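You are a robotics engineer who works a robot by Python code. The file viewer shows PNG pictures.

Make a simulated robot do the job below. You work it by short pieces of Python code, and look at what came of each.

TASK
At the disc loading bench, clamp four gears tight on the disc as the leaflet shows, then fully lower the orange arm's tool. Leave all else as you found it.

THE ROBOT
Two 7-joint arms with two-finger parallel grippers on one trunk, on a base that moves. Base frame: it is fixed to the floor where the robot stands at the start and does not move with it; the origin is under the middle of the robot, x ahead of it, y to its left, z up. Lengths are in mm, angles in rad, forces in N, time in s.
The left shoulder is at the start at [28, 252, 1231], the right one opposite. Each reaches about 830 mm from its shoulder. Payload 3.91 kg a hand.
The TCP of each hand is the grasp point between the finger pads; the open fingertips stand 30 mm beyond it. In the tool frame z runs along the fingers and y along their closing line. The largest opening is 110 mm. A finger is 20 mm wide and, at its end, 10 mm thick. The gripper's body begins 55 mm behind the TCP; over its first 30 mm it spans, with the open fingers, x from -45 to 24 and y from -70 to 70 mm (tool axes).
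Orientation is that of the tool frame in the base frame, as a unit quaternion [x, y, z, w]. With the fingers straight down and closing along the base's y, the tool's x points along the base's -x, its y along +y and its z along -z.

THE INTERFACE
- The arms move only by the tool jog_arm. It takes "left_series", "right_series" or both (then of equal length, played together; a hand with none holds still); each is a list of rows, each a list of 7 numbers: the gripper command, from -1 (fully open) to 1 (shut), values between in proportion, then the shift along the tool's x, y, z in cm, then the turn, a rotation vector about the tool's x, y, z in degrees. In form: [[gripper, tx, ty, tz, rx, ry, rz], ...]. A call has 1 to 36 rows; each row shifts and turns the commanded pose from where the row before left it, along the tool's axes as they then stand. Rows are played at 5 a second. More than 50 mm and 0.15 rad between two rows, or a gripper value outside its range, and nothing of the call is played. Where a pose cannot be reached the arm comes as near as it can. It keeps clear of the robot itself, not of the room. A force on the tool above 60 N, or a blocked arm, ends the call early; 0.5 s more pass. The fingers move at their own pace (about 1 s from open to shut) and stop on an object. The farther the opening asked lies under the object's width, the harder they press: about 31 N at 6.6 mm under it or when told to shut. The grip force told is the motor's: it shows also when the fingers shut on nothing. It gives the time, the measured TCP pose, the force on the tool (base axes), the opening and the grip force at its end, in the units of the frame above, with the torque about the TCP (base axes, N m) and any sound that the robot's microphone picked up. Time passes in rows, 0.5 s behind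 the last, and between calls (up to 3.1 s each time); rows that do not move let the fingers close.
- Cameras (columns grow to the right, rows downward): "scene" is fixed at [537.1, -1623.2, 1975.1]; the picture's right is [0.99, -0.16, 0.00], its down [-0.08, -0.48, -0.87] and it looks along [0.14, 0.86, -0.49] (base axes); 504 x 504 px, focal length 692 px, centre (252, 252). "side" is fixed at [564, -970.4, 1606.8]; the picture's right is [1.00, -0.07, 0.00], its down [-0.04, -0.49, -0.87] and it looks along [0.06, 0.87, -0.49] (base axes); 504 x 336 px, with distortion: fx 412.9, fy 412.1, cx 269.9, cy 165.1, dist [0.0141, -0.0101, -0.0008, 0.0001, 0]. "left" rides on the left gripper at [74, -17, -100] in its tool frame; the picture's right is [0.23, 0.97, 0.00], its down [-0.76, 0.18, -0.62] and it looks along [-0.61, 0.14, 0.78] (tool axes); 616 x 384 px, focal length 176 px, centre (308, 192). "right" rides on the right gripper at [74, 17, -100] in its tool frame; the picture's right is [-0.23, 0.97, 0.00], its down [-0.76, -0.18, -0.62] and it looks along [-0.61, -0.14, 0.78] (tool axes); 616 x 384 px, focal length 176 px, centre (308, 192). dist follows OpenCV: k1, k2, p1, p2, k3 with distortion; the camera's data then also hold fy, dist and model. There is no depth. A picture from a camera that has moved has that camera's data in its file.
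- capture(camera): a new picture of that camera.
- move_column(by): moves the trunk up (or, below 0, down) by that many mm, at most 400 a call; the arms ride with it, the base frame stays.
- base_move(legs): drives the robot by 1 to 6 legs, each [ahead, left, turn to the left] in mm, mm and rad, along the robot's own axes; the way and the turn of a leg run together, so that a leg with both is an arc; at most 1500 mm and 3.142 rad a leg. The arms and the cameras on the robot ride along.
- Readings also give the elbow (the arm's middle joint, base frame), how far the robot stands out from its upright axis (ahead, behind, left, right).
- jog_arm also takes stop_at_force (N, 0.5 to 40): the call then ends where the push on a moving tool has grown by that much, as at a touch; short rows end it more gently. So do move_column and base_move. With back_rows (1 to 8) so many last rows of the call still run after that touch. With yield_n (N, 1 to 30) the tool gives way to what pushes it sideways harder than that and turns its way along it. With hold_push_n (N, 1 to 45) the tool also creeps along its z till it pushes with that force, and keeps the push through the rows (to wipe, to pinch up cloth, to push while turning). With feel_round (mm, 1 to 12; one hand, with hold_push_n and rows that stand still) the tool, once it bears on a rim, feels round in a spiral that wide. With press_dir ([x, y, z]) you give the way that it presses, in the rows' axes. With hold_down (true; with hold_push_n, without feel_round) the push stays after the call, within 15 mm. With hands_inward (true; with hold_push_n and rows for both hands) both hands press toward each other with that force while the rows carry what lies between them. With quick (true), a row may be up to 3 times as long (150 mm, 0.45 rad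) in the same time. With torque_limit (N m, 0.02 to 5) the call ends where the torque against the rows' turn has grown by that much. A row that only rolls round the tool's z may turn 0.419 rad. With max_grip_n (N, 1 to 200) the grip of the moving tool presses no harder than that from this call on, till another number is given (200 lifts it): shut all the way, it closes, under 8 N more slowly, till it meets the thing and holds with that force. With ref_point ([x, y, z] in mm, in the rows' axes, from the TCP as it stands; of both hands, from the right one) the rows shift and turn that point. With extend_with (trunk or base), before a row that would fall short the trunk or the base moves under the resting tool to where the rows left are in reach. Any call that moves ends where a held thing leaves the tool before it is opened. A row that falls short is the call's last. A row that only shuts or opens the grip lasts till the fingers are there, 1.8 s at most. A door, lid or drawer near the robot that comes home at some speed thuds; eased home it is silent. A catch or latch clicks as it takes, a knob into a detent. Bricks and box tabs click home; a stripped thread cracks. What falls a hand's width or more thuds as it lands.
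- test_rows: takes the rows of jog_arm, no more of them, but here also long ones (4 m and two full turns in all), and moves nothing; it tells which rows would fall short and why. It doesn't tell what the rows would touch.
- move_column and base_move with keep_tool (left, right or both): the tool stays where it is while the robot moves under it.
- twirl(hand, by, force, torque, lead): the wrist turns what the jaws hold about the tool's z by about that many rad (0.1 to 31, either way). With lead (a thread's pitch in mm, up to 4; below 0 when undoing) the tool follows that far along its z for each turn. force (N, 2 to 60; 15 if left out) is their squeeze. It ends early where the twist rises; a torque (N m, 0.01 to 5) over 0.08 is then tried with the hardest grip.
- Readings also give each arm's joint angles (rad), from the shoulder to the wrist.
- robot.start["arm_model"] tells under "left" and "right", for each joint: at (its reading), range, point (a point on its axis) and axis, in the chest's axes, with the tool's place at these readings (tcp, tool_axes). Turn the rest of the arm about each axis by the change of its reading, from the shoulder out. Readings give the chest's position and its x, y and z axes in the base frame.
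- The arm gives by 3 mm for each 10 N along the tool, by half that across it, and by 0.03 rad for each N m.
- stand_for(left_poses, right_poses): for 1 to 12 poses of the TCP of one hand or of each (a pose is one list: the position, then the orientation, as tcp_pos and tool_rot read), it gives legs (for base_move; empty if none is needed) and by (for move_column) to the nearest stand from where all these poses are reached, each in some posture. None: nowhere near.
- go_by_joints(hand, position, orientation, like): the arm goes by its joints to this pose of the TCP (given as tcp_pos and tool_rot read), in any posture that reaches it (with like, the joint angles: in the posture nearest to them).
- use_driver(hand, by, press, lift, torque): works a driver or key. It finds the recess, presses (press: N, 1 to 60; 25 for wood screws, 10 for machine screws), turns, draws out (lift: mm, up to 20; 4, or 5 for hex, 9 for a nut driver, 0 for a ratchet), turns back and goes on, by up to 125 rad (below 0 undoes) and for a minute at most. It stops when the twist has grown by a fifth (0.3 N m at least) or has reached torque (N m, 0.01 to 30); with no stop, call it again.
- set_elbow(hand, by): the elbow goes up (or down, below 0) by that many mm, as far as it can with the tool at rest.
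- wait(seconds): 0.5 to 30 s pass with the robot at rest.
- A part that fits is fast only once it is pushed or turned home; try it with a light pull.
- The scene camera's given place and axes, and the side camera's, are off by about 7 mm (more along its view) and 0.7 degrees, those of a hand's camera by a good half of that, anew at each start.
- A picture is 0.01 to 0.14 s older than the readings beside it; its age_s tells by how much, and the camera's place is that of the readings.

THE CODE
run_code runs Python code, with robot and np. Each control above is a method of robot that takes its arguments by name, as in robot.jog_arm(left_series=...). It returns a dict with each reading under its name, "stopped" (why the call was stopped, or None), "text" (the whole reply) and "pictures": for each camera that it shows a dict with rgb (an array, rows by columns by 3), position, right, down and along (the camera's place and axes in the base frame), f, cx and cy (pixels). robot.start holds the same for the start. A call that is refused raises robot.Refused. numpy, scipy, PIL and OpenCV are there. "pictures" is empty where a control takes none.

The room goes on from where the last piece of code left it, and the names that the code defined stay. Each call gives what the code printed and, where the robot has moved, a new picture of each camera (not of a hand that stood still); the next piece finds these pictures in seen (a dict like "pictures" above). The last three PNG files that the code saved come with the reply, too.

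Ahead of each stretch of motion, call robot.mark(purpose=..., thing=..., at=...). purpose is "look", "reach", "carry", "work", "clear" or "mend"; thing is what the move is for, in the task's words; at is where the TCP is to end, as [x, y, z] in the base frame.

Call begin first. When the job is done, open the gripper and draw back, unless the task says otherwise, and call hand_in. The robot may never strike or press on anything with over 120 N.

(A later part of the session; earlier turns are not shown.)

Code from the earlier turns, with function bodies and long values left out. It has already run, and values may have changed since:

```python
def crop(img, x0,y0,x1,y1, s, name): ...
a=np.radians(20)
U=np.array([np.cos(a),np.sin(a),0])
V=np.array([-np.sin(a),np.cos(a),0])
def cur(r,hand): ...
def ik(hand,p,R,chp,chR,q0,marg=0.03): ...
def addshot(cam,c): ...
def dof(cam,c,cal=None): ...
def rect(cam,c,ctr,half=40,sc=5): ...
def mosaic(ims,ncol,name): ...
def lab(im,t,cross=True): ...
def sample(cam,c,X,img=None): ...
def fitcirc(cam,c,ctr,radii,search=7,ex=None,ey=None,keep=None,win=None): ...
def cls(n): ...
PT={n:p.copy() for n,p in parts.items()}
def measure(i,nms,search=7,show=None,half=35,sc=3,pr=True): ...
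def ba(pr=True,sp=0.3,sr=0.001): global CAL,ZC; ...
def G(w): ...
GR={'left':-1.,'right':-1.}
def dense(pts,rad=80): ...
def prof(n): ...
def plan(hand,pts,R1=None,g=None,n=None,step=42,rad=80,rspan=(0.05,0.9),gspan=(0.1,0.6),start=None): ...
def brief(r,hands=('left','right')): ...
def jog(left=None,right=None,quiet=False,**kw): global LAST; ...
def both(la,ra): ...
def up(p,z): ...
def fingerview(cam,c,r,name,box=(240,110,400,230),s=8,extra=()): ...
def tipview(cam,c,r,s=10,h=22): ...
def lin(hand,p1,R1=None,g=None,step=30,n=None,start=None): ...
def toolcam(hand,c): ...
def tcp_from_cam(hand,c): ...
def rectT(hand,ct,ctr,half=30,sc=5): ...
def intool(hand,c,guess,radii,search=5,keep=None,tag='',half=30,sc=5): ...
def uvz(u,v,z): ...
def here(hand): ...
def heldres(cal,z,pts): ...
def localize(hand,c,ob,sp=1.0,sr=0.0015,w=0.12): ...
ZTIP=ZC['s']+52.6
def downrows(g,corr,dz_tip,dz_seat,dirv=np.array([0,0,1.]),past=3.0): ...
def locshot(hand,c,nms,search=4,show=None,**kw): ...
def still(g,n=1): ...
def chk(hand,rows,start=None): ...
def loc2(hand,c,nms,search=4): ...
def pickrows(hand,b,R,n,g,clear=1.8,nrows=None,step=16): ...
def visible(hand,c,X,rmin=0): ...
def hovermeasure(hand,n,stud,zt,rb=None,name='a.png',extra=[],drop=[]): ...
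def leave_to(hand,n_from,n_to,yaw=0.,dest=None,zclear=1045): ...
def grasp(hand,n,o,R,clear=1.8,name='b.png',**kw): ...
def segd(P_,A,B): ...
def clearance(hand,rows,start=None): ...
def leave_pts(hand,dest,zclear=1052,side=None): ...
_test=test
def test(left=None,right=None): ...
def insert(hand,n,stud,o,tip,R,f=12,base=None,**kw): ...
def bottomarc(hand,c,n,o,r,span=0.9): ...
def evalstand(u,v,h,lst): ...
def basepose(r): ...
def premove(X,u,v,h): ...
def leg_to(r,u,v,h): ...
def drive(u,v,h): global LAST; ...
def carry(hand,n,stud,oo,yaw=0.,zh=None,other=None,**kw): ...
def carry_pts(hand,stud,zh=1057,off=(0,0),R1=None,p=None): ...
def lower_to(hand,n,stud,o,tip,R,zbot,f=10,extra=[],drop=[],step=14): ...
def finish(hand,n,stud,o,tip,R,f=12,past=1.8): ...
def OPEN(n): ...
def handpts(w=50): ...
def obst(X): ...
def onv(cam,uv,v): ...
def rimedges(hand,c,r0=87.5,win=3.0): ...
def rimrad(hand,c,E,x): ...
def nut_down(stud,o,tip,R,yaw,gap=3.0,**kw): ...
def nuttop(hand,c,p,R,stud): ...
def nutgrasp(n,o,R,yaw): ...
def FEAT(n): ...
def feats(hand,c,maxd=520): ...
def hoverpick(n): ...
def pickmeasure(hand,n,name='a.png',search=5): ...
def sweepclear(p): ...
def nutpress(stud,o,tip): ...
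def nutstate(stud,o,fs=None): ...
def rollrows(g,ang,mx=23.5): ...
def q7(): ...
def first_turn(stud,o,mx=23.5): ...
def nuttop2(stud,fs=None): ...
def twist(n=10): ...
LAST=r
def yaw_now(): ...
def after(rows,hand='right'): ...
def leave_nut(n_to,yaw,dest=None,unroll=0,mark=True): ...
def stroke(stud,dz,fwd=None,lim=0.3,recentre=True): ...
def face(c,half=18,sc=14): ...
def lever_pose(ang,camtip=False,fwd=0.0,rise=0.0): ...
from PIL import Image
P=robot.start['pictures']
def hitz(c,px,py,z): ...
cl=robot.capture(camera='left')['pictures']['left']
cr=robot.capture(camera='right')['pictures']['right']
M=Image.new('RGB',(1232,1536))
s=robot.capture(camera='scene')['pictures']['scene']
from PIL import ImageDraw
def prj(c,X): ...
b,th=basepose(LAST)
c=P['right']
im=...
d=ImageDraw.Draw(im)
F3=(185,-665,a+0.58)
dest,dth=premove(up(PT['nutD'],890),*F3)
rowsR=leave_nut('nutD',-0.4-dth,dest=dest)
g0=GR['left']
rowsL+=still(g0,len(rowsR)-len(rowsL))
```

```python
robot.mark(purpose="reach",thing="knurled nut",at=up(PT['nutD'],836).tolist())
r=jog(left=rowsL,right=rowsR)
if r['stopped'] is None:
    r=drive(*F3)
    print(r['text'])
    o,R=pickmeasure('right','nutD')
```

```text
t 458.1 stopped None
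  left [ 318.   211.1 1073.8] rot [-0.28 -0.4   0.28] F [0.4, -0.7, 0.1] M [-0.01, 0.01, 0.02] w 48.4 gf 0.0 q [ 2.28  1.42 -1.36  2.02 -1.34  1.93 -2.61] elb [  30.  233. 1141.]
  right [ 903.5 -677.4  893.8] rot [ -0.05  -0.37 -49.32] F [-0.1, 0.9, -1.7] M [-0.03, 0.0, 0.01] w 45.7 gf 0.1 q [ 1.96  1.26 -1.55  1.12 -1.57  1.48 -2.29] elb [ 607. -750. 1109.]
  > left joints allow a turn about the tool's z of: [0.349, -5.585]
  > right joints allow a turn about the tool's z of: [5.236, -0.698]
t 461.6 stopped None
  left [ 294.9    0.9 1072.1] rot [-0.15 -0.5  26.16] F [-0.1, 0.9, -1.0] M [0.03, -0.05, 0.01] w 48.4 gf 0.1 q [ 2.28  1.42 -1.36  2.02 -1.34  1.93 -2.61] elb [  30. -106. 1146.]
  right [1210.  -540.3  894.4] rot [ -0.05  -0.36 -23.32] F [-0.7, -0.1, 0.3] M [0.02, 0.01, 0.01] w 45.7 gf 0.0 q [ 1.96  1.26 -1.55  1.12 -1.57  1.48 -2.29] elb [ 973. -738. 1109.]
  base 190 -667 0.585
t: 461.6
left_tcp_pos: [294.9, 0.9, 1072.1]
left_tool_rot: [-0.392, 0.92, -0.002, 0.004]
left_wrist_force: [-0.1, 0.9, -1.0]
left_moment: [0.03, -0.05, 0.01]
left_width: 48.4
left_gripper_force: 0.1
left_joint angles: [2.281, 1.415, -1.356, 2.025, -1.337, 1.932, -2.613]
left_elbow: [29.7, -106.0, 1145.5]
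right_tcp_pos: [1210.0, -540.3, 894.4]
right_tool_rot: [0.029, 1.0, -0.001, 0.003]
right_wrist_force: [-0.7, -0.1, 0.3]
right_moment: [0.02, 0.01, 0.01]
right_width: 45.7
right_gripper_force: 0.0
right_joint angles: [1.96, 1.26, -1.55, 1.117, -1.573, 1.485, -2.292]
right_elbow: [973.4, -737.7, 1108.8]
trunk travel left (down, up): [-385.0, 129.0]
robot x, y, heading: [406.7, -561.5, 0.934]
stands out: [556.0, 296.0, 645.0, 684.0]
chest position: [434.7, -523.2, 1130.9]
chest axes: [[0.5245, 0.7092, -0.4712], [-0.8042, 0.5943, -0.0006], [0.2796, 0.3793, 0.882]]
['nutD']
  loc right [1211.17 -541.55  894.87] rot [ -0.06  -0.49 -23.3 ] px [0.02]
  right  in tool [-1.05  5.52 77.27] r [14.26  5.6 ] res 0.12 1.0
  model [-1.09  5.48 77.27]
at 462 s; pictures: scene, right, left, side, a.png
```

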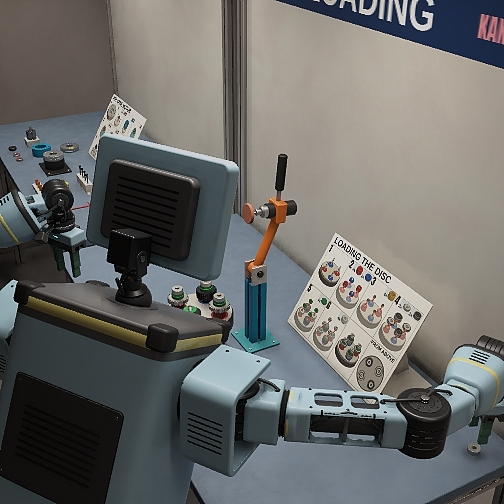

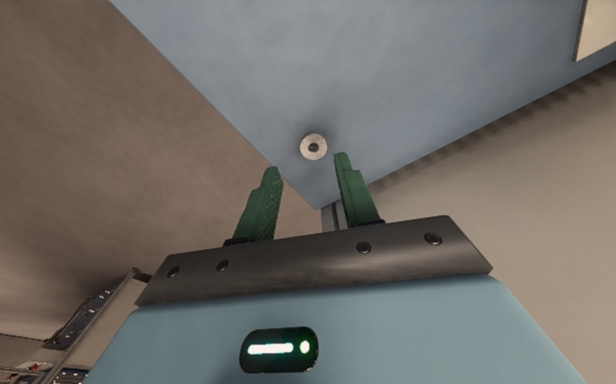

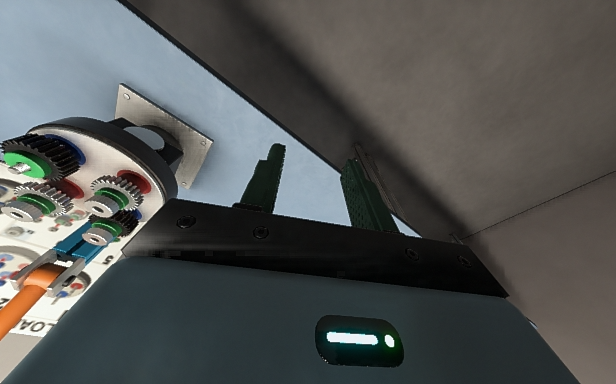

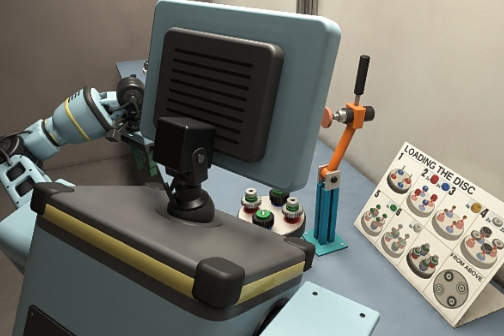

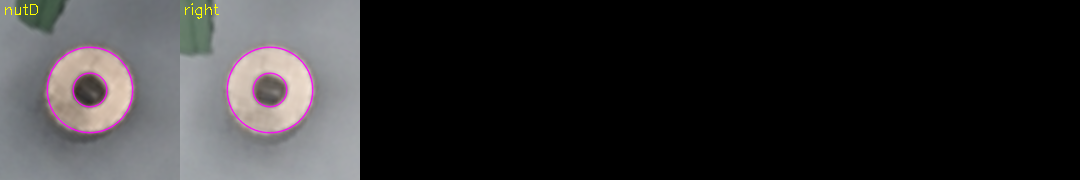

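```python
good,oo=nutgrasp('nutD',o,R,-0.4); print(good,oo)
```

```text
t 462.9 stopped None
  right [1214.5 -536.   835.2] rot [ -0.15   0.21 -23.32] F [-0.5, -0.7, -0.8] M [0.01, 0.04, 0.01] w 42.6 gf 0.1 q [ 1.84  1.2  -1.56  1.03 -1.54  1.36 -2.33] elb [ 976. -721. 1088.]
  > right joints allow a turn about the tool's z of: [5.236, -0.698]
['nutD']
  loc right [1215.08 -536.79  835.45] rot [ -0.08   0.18 -23.32] px [0.02]
  right  in tool [ 1.84  0.38 17.86] r [14.62  5.45] res 0.18 0.97
  model [ 1.84  0.34 17.86]
t 463.9 stopped None
  right [1214.4 -536.   835.2] rot [ -0.13   0.09 -23.32] F [0.2, 0.5, -0.8] M [0.01, 0.01, 0.01] w 28.6 gf 31.2 q [ 1.84  1.2  -1.56  1.03 -1.54  1.36 -2.33] elb [ 976. -721. 1088.]
  > right joints allow a turn about the tool's z of: [5.236, -0.698]
  right  in tool [ 1.65  0.31 17.86] r [14.66  5.4 ] res 0.19 0.94
True [ 1.651  0.311 17.858]
at 464 s; pictures: scene, right, side, a.png, b.png
```

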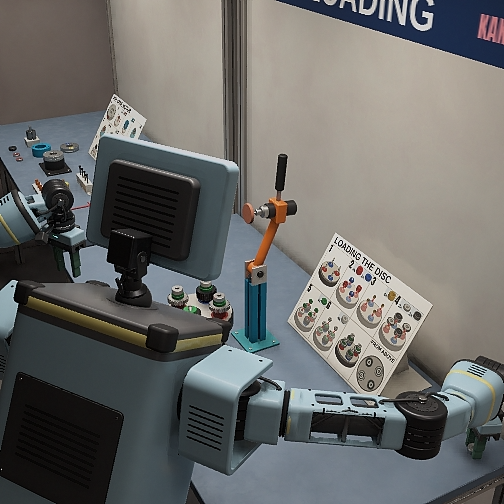

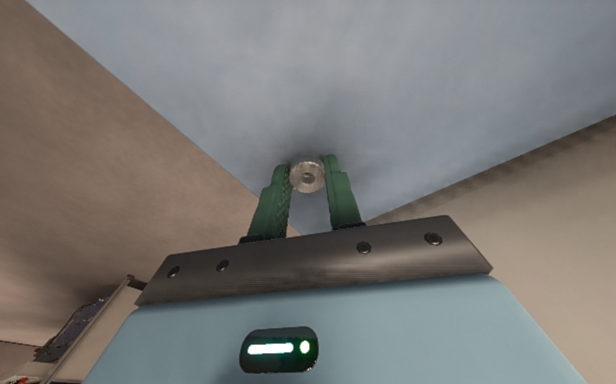

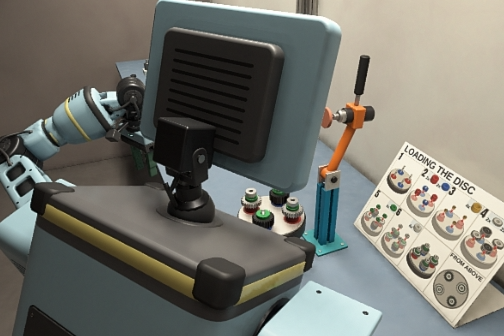

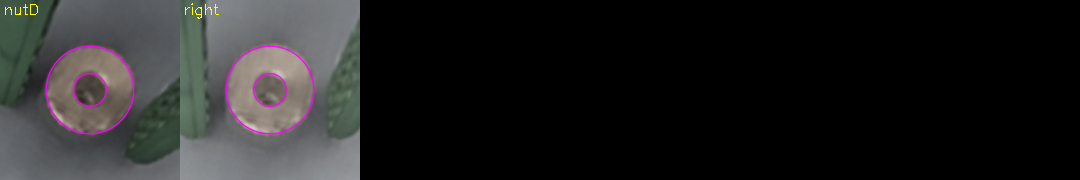

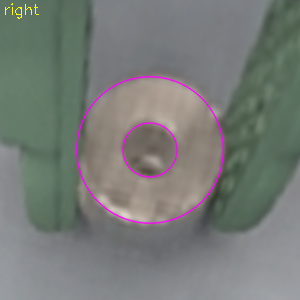

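```python
YAW=1.66
evalstand(190,-667,a+0.585,[('right','sB1',YAW,1060)])
res=carry('right','nutD','sB1',oo,yaw=YAW)
if res is not None: o,tip,R,c=res
```

```text
right sB1 1060 0.0 [ 2.27 -0.06 -1.42  1.37 -1.4   1.74 -2.76] elb 627 -621 1193 d 533
right [[958, -919, 850], [955, -915, 880], [941, -897, 911], [921, -871, 929], [899, -842, 941], [877, -813, 950], [855, -783, 960], [832, -754, 970], [810, -724, 980], [787, -695, 989], [765, -665, 999], [743, -636, 1009], [720, -607, 1019], [698, -577, 1028], [676, -548, 1038], [653, -518, 1048], [631, -489, 1055], [608, -458, 1061], [585, -428, 1063], [562, -398, 1063], [539, -367, 1061], [523, -347, 1059], [515, -337, 1058]]
  clearance {'post': 132, 'arm': 128, 'tool': 84, 'disc': 161, 'leaf': 68, 'stacks': 101}
test: every row is in reach
t 468.9 stopped None
  right [ 598.  -140.7 1057.6] rot [ 0.02 -0.13 95.32] F [-0.2, 0.1, -0.3] M [-0.02, -0.03, -0.01] w 28.6 gf 30.9 q [ 2.25 -0.07 -1.42  1.36 -1.42  1.74 -2.76] elb [ 796. -367. 1190.]
  > right joints allow a turn about the tool's z of: [6.109, -0.175]
['nR2']
  loc right [ 596.08 -138.79 1058.69] rot [ 0.2  -0.3  95.18] px [0.04]
  right  in tool [ 1.19 -0.26 17.86] r [14.38  5.66] res 0.11 0.92
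  tip in tool [ 4.8  -2.07 53.9 ]
at 469 s; pictures: scene, right, side, a.png
```

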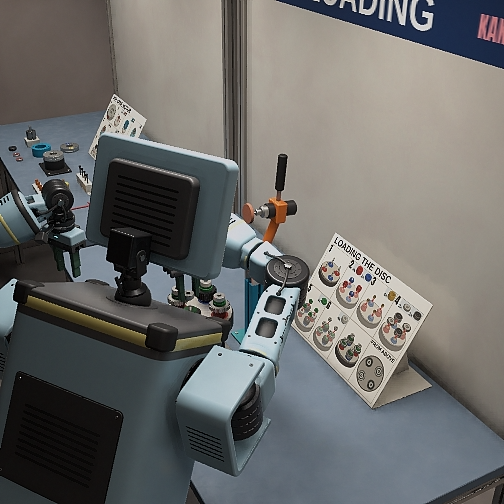

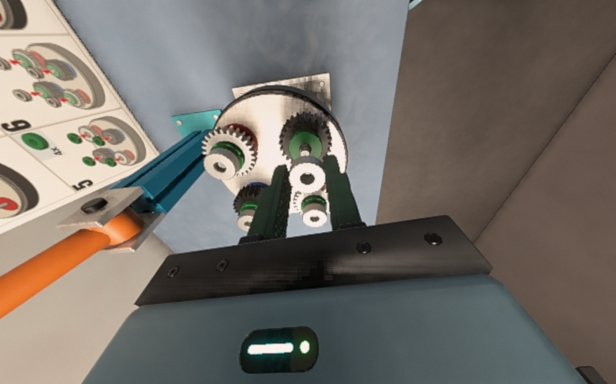

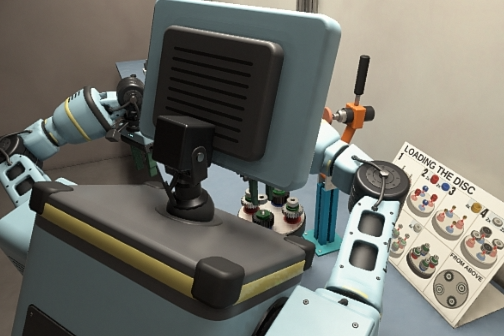

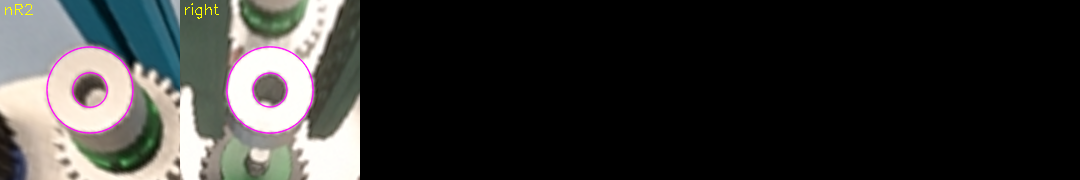

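```python
for fs in (['nR2','nR1'],['nR2','nR1','nB2']):
    try:
        p_,R_,ims=loc2('right',c,fs); print(fs,(R_.T@(up(PT['sB1'],ZTIP)-p_)).round(2))
    except Exception as e: print(fs,repr(e))
mosaic(ims,3,'a.png'); crop(c['rgb'],260,100,360,200,8,'b.png')
```

```text
  loc right [ 596.18 -138.73 1058.3 ] rot [ 0.14 -0.31 95.23] px [0.15 0.12]
['nR2', 'nR1'] [ 4.76 -1.92 53.5 ]
  skip nB2
  loc right [ 596.18 -138.73 1058.3 ] rot [ 0.14 -0.31 95.23] px [0.15 0.12]
['nR2', 'nR1', 'nB2'] [ 4.76 -1.92 53.5 ]
at 469 s; pictures: a.png, b.png
```

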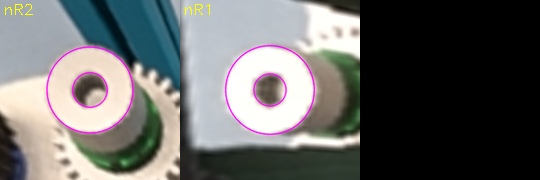

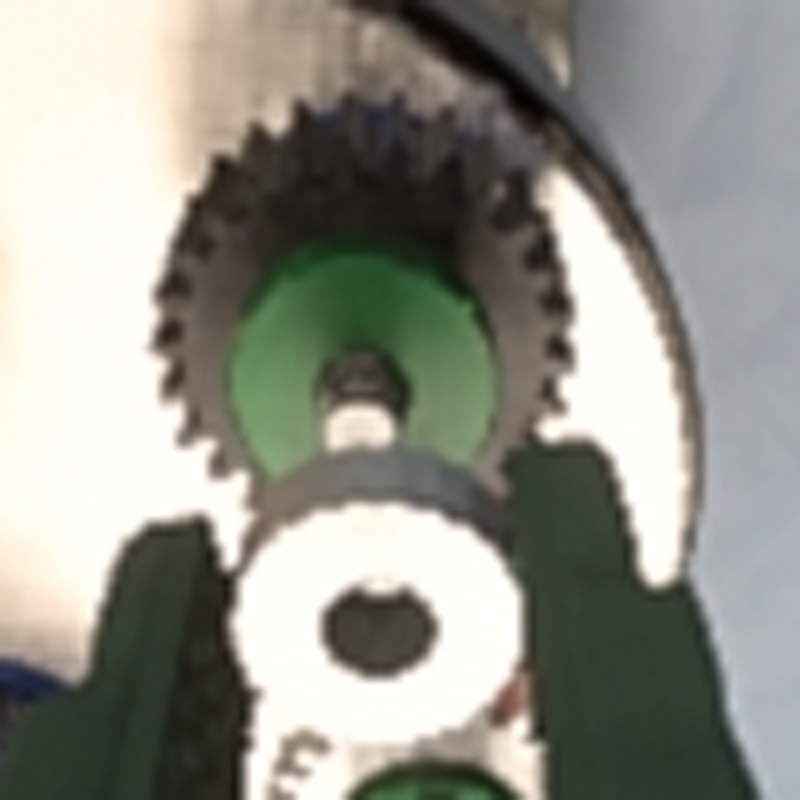

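```python
tip=np.array([4.78,-1.97,53.6])
o1,tip1,R1_,c=nut_down('sB1',o,tip,R_,YAW)
try:
    p_,R2_,ims=loc2('right',c,['nR2','nR1']); print((R2_.T@(up(PT['sB1'],ZTIP)-p_)).round(2))
except Exception as e: print(repr(e))
crop(c['rgb'],260,110,360,210,8,'b.png')
```

```text
t 469.8 stopped None
  right [ 601.4 -142.  1042.2] rot [-0.04  0.25 95.16] F [0.1, -0.1, -0.1] M [-0.02, -0.02, 0.03] w 28.6 gf 30.9 q [ 2.22 -0.05 -1.43  1.38 -1.43  1.73 -2.76] elb [ 804. -369. 1181.]
  > right joints allow a turn about the tool's z of: [5.934, -0.175]
['nR2']
  loc right [ 599.8  -141.36 1042.59] rot [-0.18  0.32 95.12] px [0.03]
  right  in tool [ 1.19 -0.27 17.86] r [14.44  5.67] res 0.1 0.97
  tip in tool [ 0.48 -0.1  37.81]
  loc right [ 599.83 -141.33 1042.49] rot [-0.19  0.32 95.14] px [0.04 0.02]
[ 0.48 -0.06 37.71]
at 470 s; pictures: scene, right, side, a.png, b.png
```

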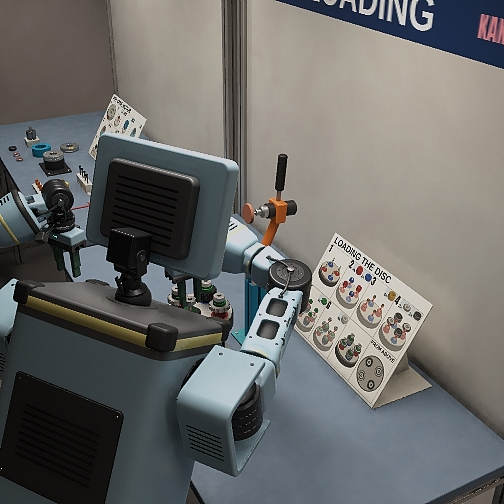

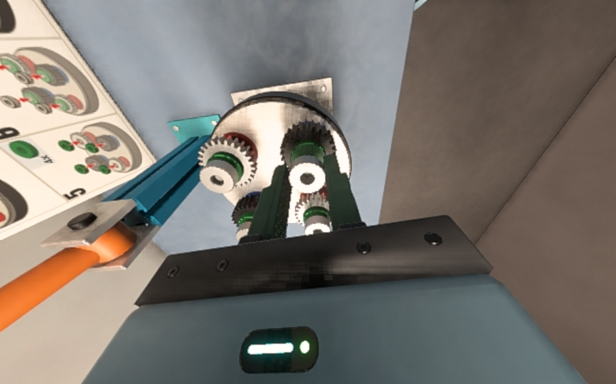

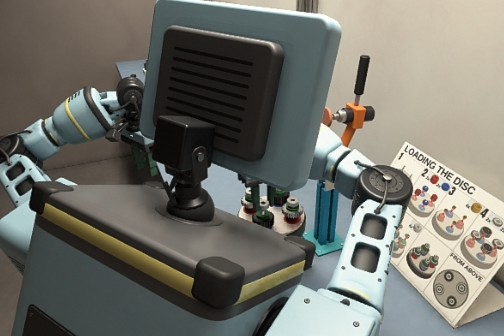

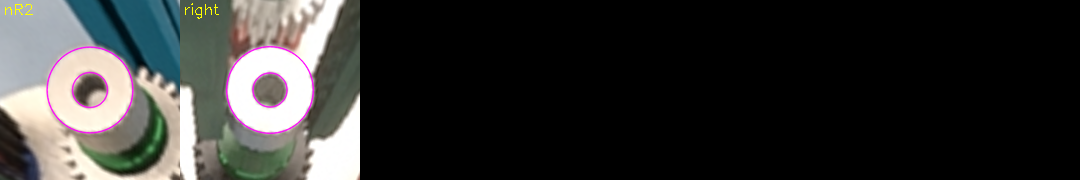

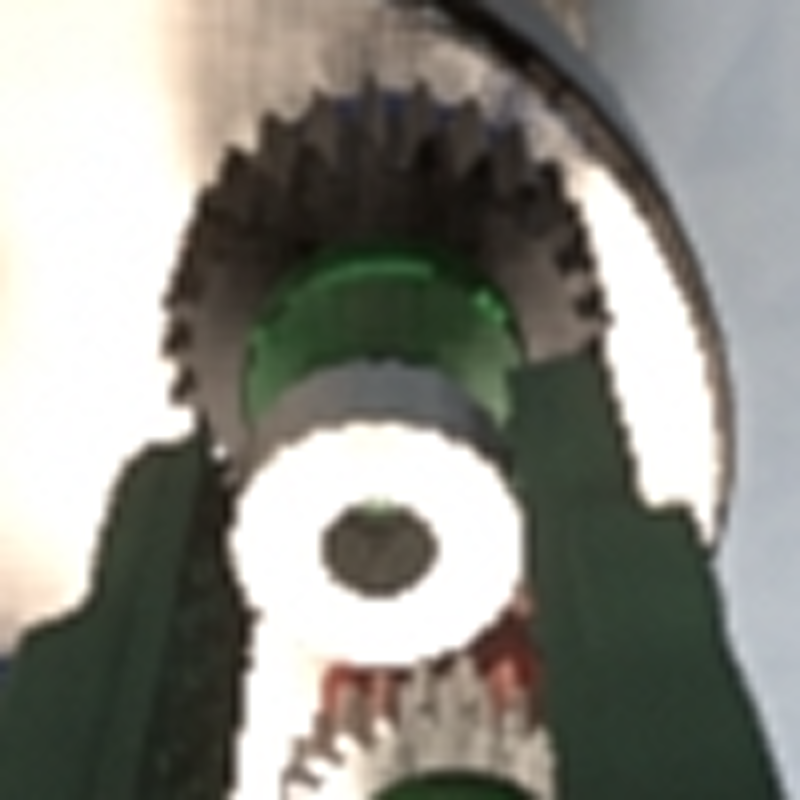

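```python
sunk=nutpress('sB1',o1,tip1); print(sunk)
```

```text
t 471.3 stopped None
  right [ 600.5 -143.3 1034.2] rot [-0.04  0.25 95.16] F [-1.2, 0.2, 4.8] M [-0.03, -0.02, 0.0] w 28.6 gf 30.6 q [ 2.21 -0.05 -1.44  1.39 -1.44  1.72 -2.76] elb [ 803. -369. 1177.]
  > right joints allow a turn about the tool's z of: [5.934, -0.175]
  loc right [ 599.19 -141.4  1035.31] rot [-0.11  0.16 95.24] px [0.03]
   ['nR2'] tip in tool [ 0.79 -0.58 30.53] sunk 3.93 F [-0.7  1.  -4.8] M [0.01 0.04 0.  ]
3.9252382032067246
at 471 s; pictures: scene, right, side, a.png, b.png
```

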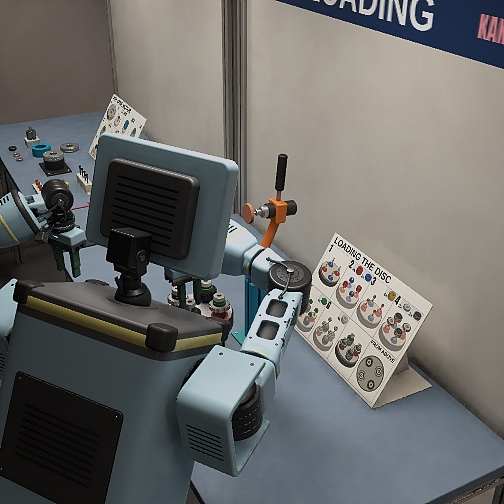

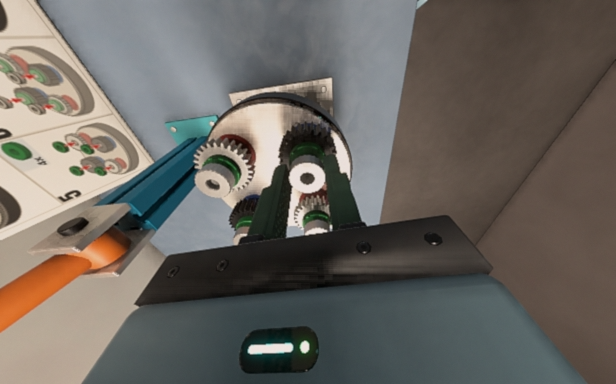

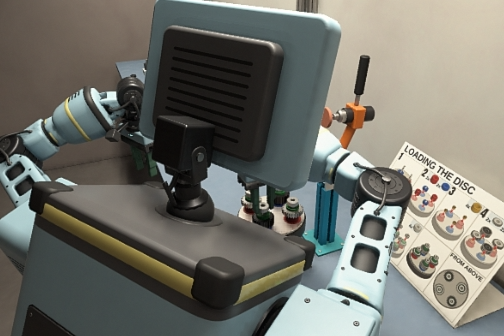

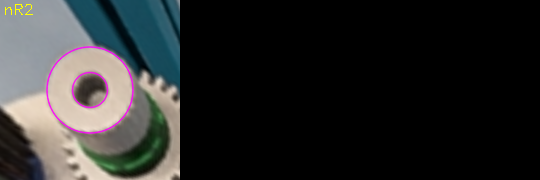

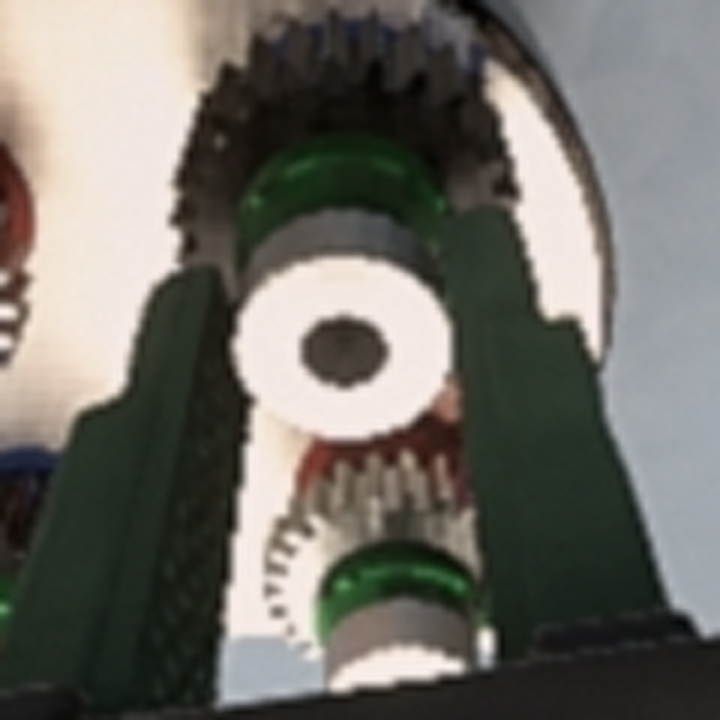

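```python
tot=first_turn('sB1',o1,mx=20); print(tot)
print(nutstate('sB1',o1))
```

```text
test: every row is in reach
t 475.6 stopped None
  right [ 602.3 -141.2 1033.8] rot [  0.     0.   136.68] F [-0.4, -2.0, 6.8] M [0.1, -0.05, 0.02] w 28.6 gf 31.1 q [ 2.44 -0.06 -1.73  1.39 -1.16  1.47  2.74] elb [ 793. -385. 1243.]
  > right joints allow a turn about the tool's z of: [0.349, -5.76]
  turned 5.49
5.493
  loc right [ 598.85 -141.33 1033.18] rot [  0.2    0.04 136.75] px [0.24 0.05]
   ['nB2', 'nR2'] tip in tool [ 1.42  0.08 28.39] sunk 6.06 F [ 0.4  2.  -6.8] M [ 0.11  0.01 -0.02]
6.063836461653864
at 476 s; pictures: scene, right, side, a.png, b.png
```

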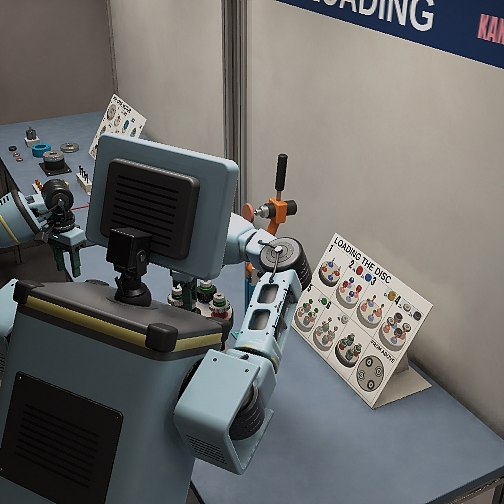

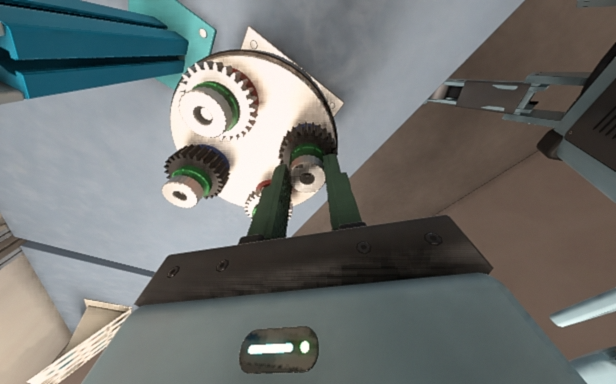

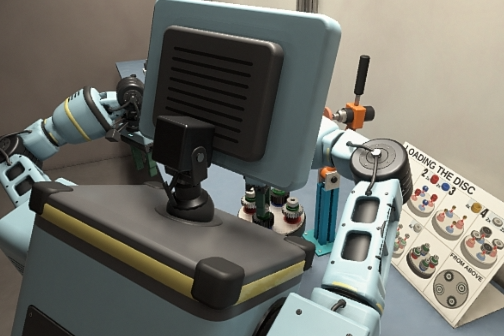

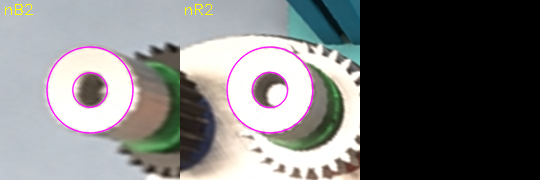

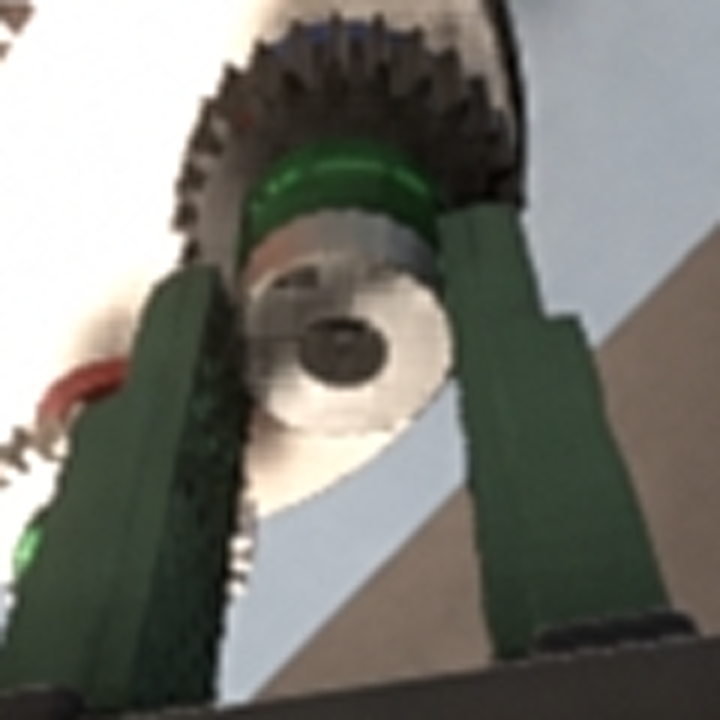

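```python
robot.mark(purpose="work",thing="knurled nut",at=up(PT['sB1'],1029).tolist())
for i,dz in enumerate([-0.5,1.2,1.2]):
    t_,st,M=stroke('sB1',dz); tot+=t_
    print(' total',round(tot,2))
    try: print(nuttop2('sB1'))
    except Exception as e: print(repr(e))
    if st is not None or abs(M)>0.15 or not 27<LAST['right_width']<30.5: break
```

```text
stroke t 484.5 z [600.8, -141.3, 1031.0] turned 5.65 F [0.4 0.7 2.8] M [ 0.05 -0.03  0.04] w 28.6 tilt [-0.11  0.03] None []
 total 11.15
  loc right [ 598.78 -141.32 1030.13] rot [  0.18   0.18 133.15] px [0.04 0.03]
  right  in tool [-0.94 -0.85 19.63] r [14.66  5.92] res 0.09 0.9
  nut top z 1014.13 miss [0.13 0.15]
1014.1312984743358
stroke t 492.6 z [601.1, -141.5, 1029.6] turned 5.66 F [-0.3 -1.7 -0.6] M [ 0.27 -0.06 -0.02] w 28.7 tilt [-0.2   0.16] None []
 total 16.81
  loc right [ 598.82 -141.39 1029.26] rot [  0.27  -0.04 133.21] px [0.06 0.05]
  right  in tool [ 0.14 -0.64 18.76] r [14.43  5.92] res 0.18 0.92
  nut top z 1012.49 miss [0.18 0.21]
1012.4907016759023
stroke t 500.6 z [600.2, -142.1, 1028.2] turned 5.64 F [0.6 1.6 0.4] M [ 0.05 -0.04 -0.05] w 28.8 tilt [-0.22  0.05] None []
 total 22.45
  loc right [ 598.56 -141.3  1028.55] rot [  0.43   0.04 134.34] px [0.19 0.07]
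  right  in tool [ 1.17 -0.38 18.05] r [14.35  5.87] res 0.14 0.93
  nut top z 1011.38 miss [0.11 0.13]
1011.3809831795753
at 501 s; pictures: scene, right, side, b.png
```

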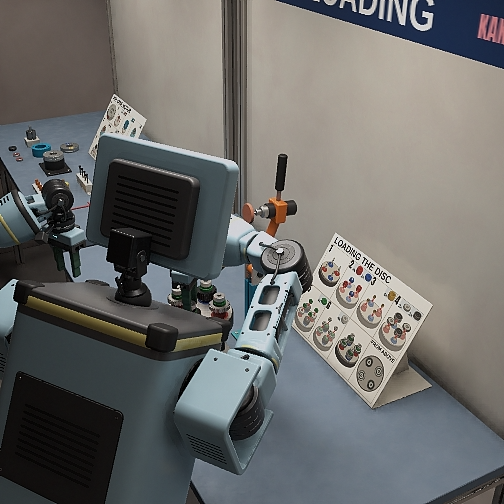

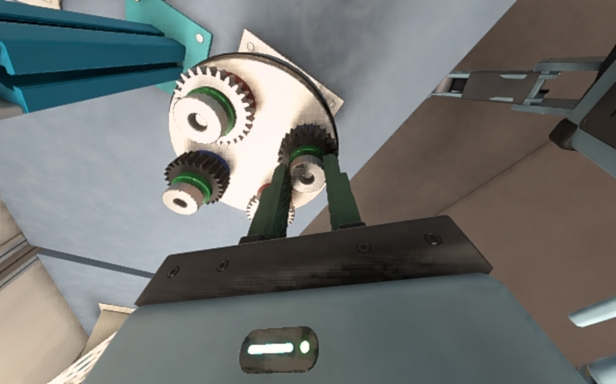

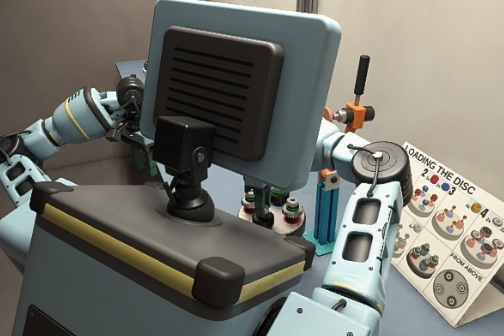

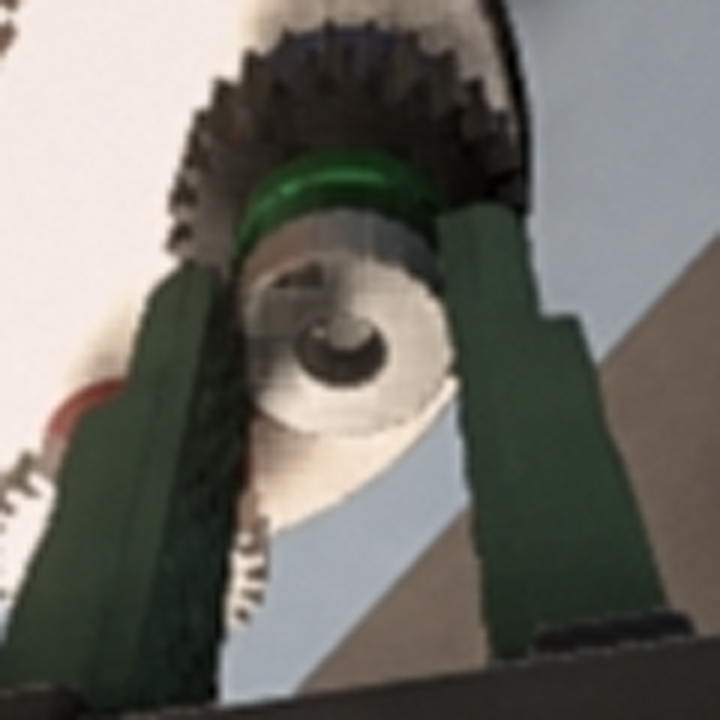

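```python
t_,st,M=stroke('sB1',0.0); tot+=t_; print(tot,st,M,q7())
print(LAST['text'][-600:])
try: print(nuttop2('sB1'))
except Exception as e: print(repr(e))
```

```text
stroke t 507.3 z [601.0, -143.4, 1029.8] turned 3.08 F [-0.1  0.4 -0.7] M [ 0.04 -0.04  0.06] w 28.7 tilt [-0.21 -0.15] stopped in row 28 (right hand): the torque grew by the amount asked; the commanded pose is now the measured one []
25.537 stopped in row 28 (right hand): the torque grew by the amount asked; the commanded pose is now the measured one -0.06015633641532361 0.234
.06]
right_width: 28.7
right_gripper_force: 31.0
right_joint angles: [2.253, -0.045, -1.515, 1.398, -1.382, 1.649, 0.234]
right_elbow: [803.2, -371.7, 1190.4]
right joints allow a turn about the tool's z of: [2.793, -3.142]
trunk travel left (down, up): [-388.0, 127.0]
robot x, y, heading: [407.0, -561.7, 0.934]
stands out: [520.0, 295.0, 645.0, 309.0]
chest position: [435.2, -523.6, 1132.6]
chest axes: [[0.5251, 0.7106, -0.4682], [-0.8043, 0.5943, -0.0001], [0.2782, 0.3766, 0.8836]]
stopped in row 28 (right hand): the torque grew by the amount asked; the commanded pose is now the measured one
  loc right [ 601.94 -144.19 1029.64] rot [ -0.28   0.07 -76.49] px [0.02 0.04 0.04]
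  right  in tool [ 2.57 -0.39 19.14] r [14.28  5.91] res 0.2 0.85
  nut top z 1011.05 miss [-0.04 -0.01]
1011.0532973933936
at 507 s; pictures: scene, right, side, b.png
```

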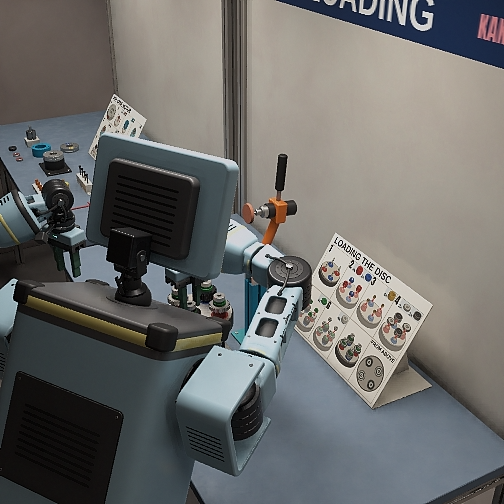

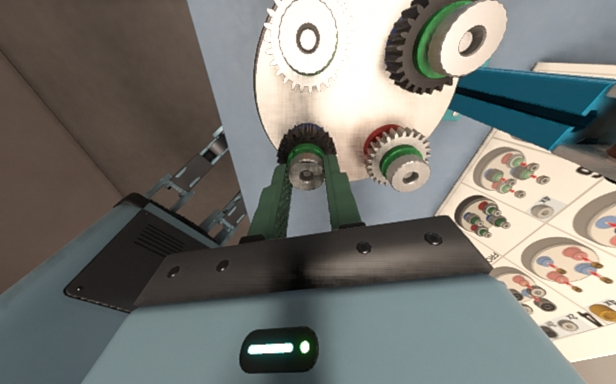

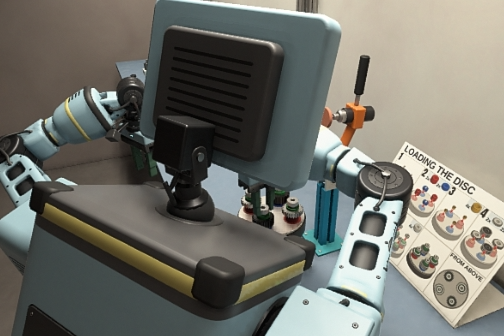

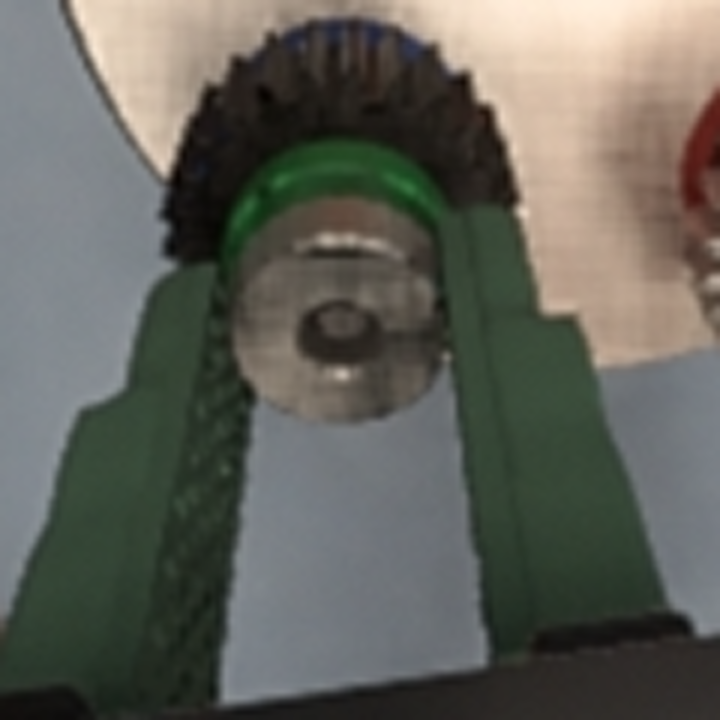

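```python
q0=q7()
r=jog(right=[[1,0,0,0,0,0,x] for x in (3,5,7,7,6,5,4,3,2)],torque_limit=1.2)
R=cur(r,'right')[1]; print('turned',q7()-q0,'M',(R.T@r['right_moment']).round(2), r['stopped'])
try: print(nuttop2('sB1'))
except Exception as e: print(repr(e))
```

```text
t 509.4 stopped None
  right [ 600.5 -143.6 1029.8] rot [  -0.43    0.06 -117.46] F [-2.6, -1.8, -0.2] M [0.0, -0.02, 0.41] w 28.7 gf 31.0 q [ 2.28 -0.04 -1.55  1.4  -1.35  1.62  0.94] elb [ 801. -374. 1197.]
  > right joints allow a turn about the tool's z of: [2.094, -3.84]
turned 0.71 M [-0.02  0.   -0.41] None
  loc right [ 600.13 -144.96 1029.93] rot [  -0.58    0.09 -117.5 ] px [0.06 0.04]
  right  in tool [ 3.27 -0.19 19.43] r [14.7   5.29] res 0.19 0.9
  nut top z 1010.11 miss [ 0.08 -0.03]
1010.1112899520849
at 509 s; pictures: scene, right, side, b.png
```

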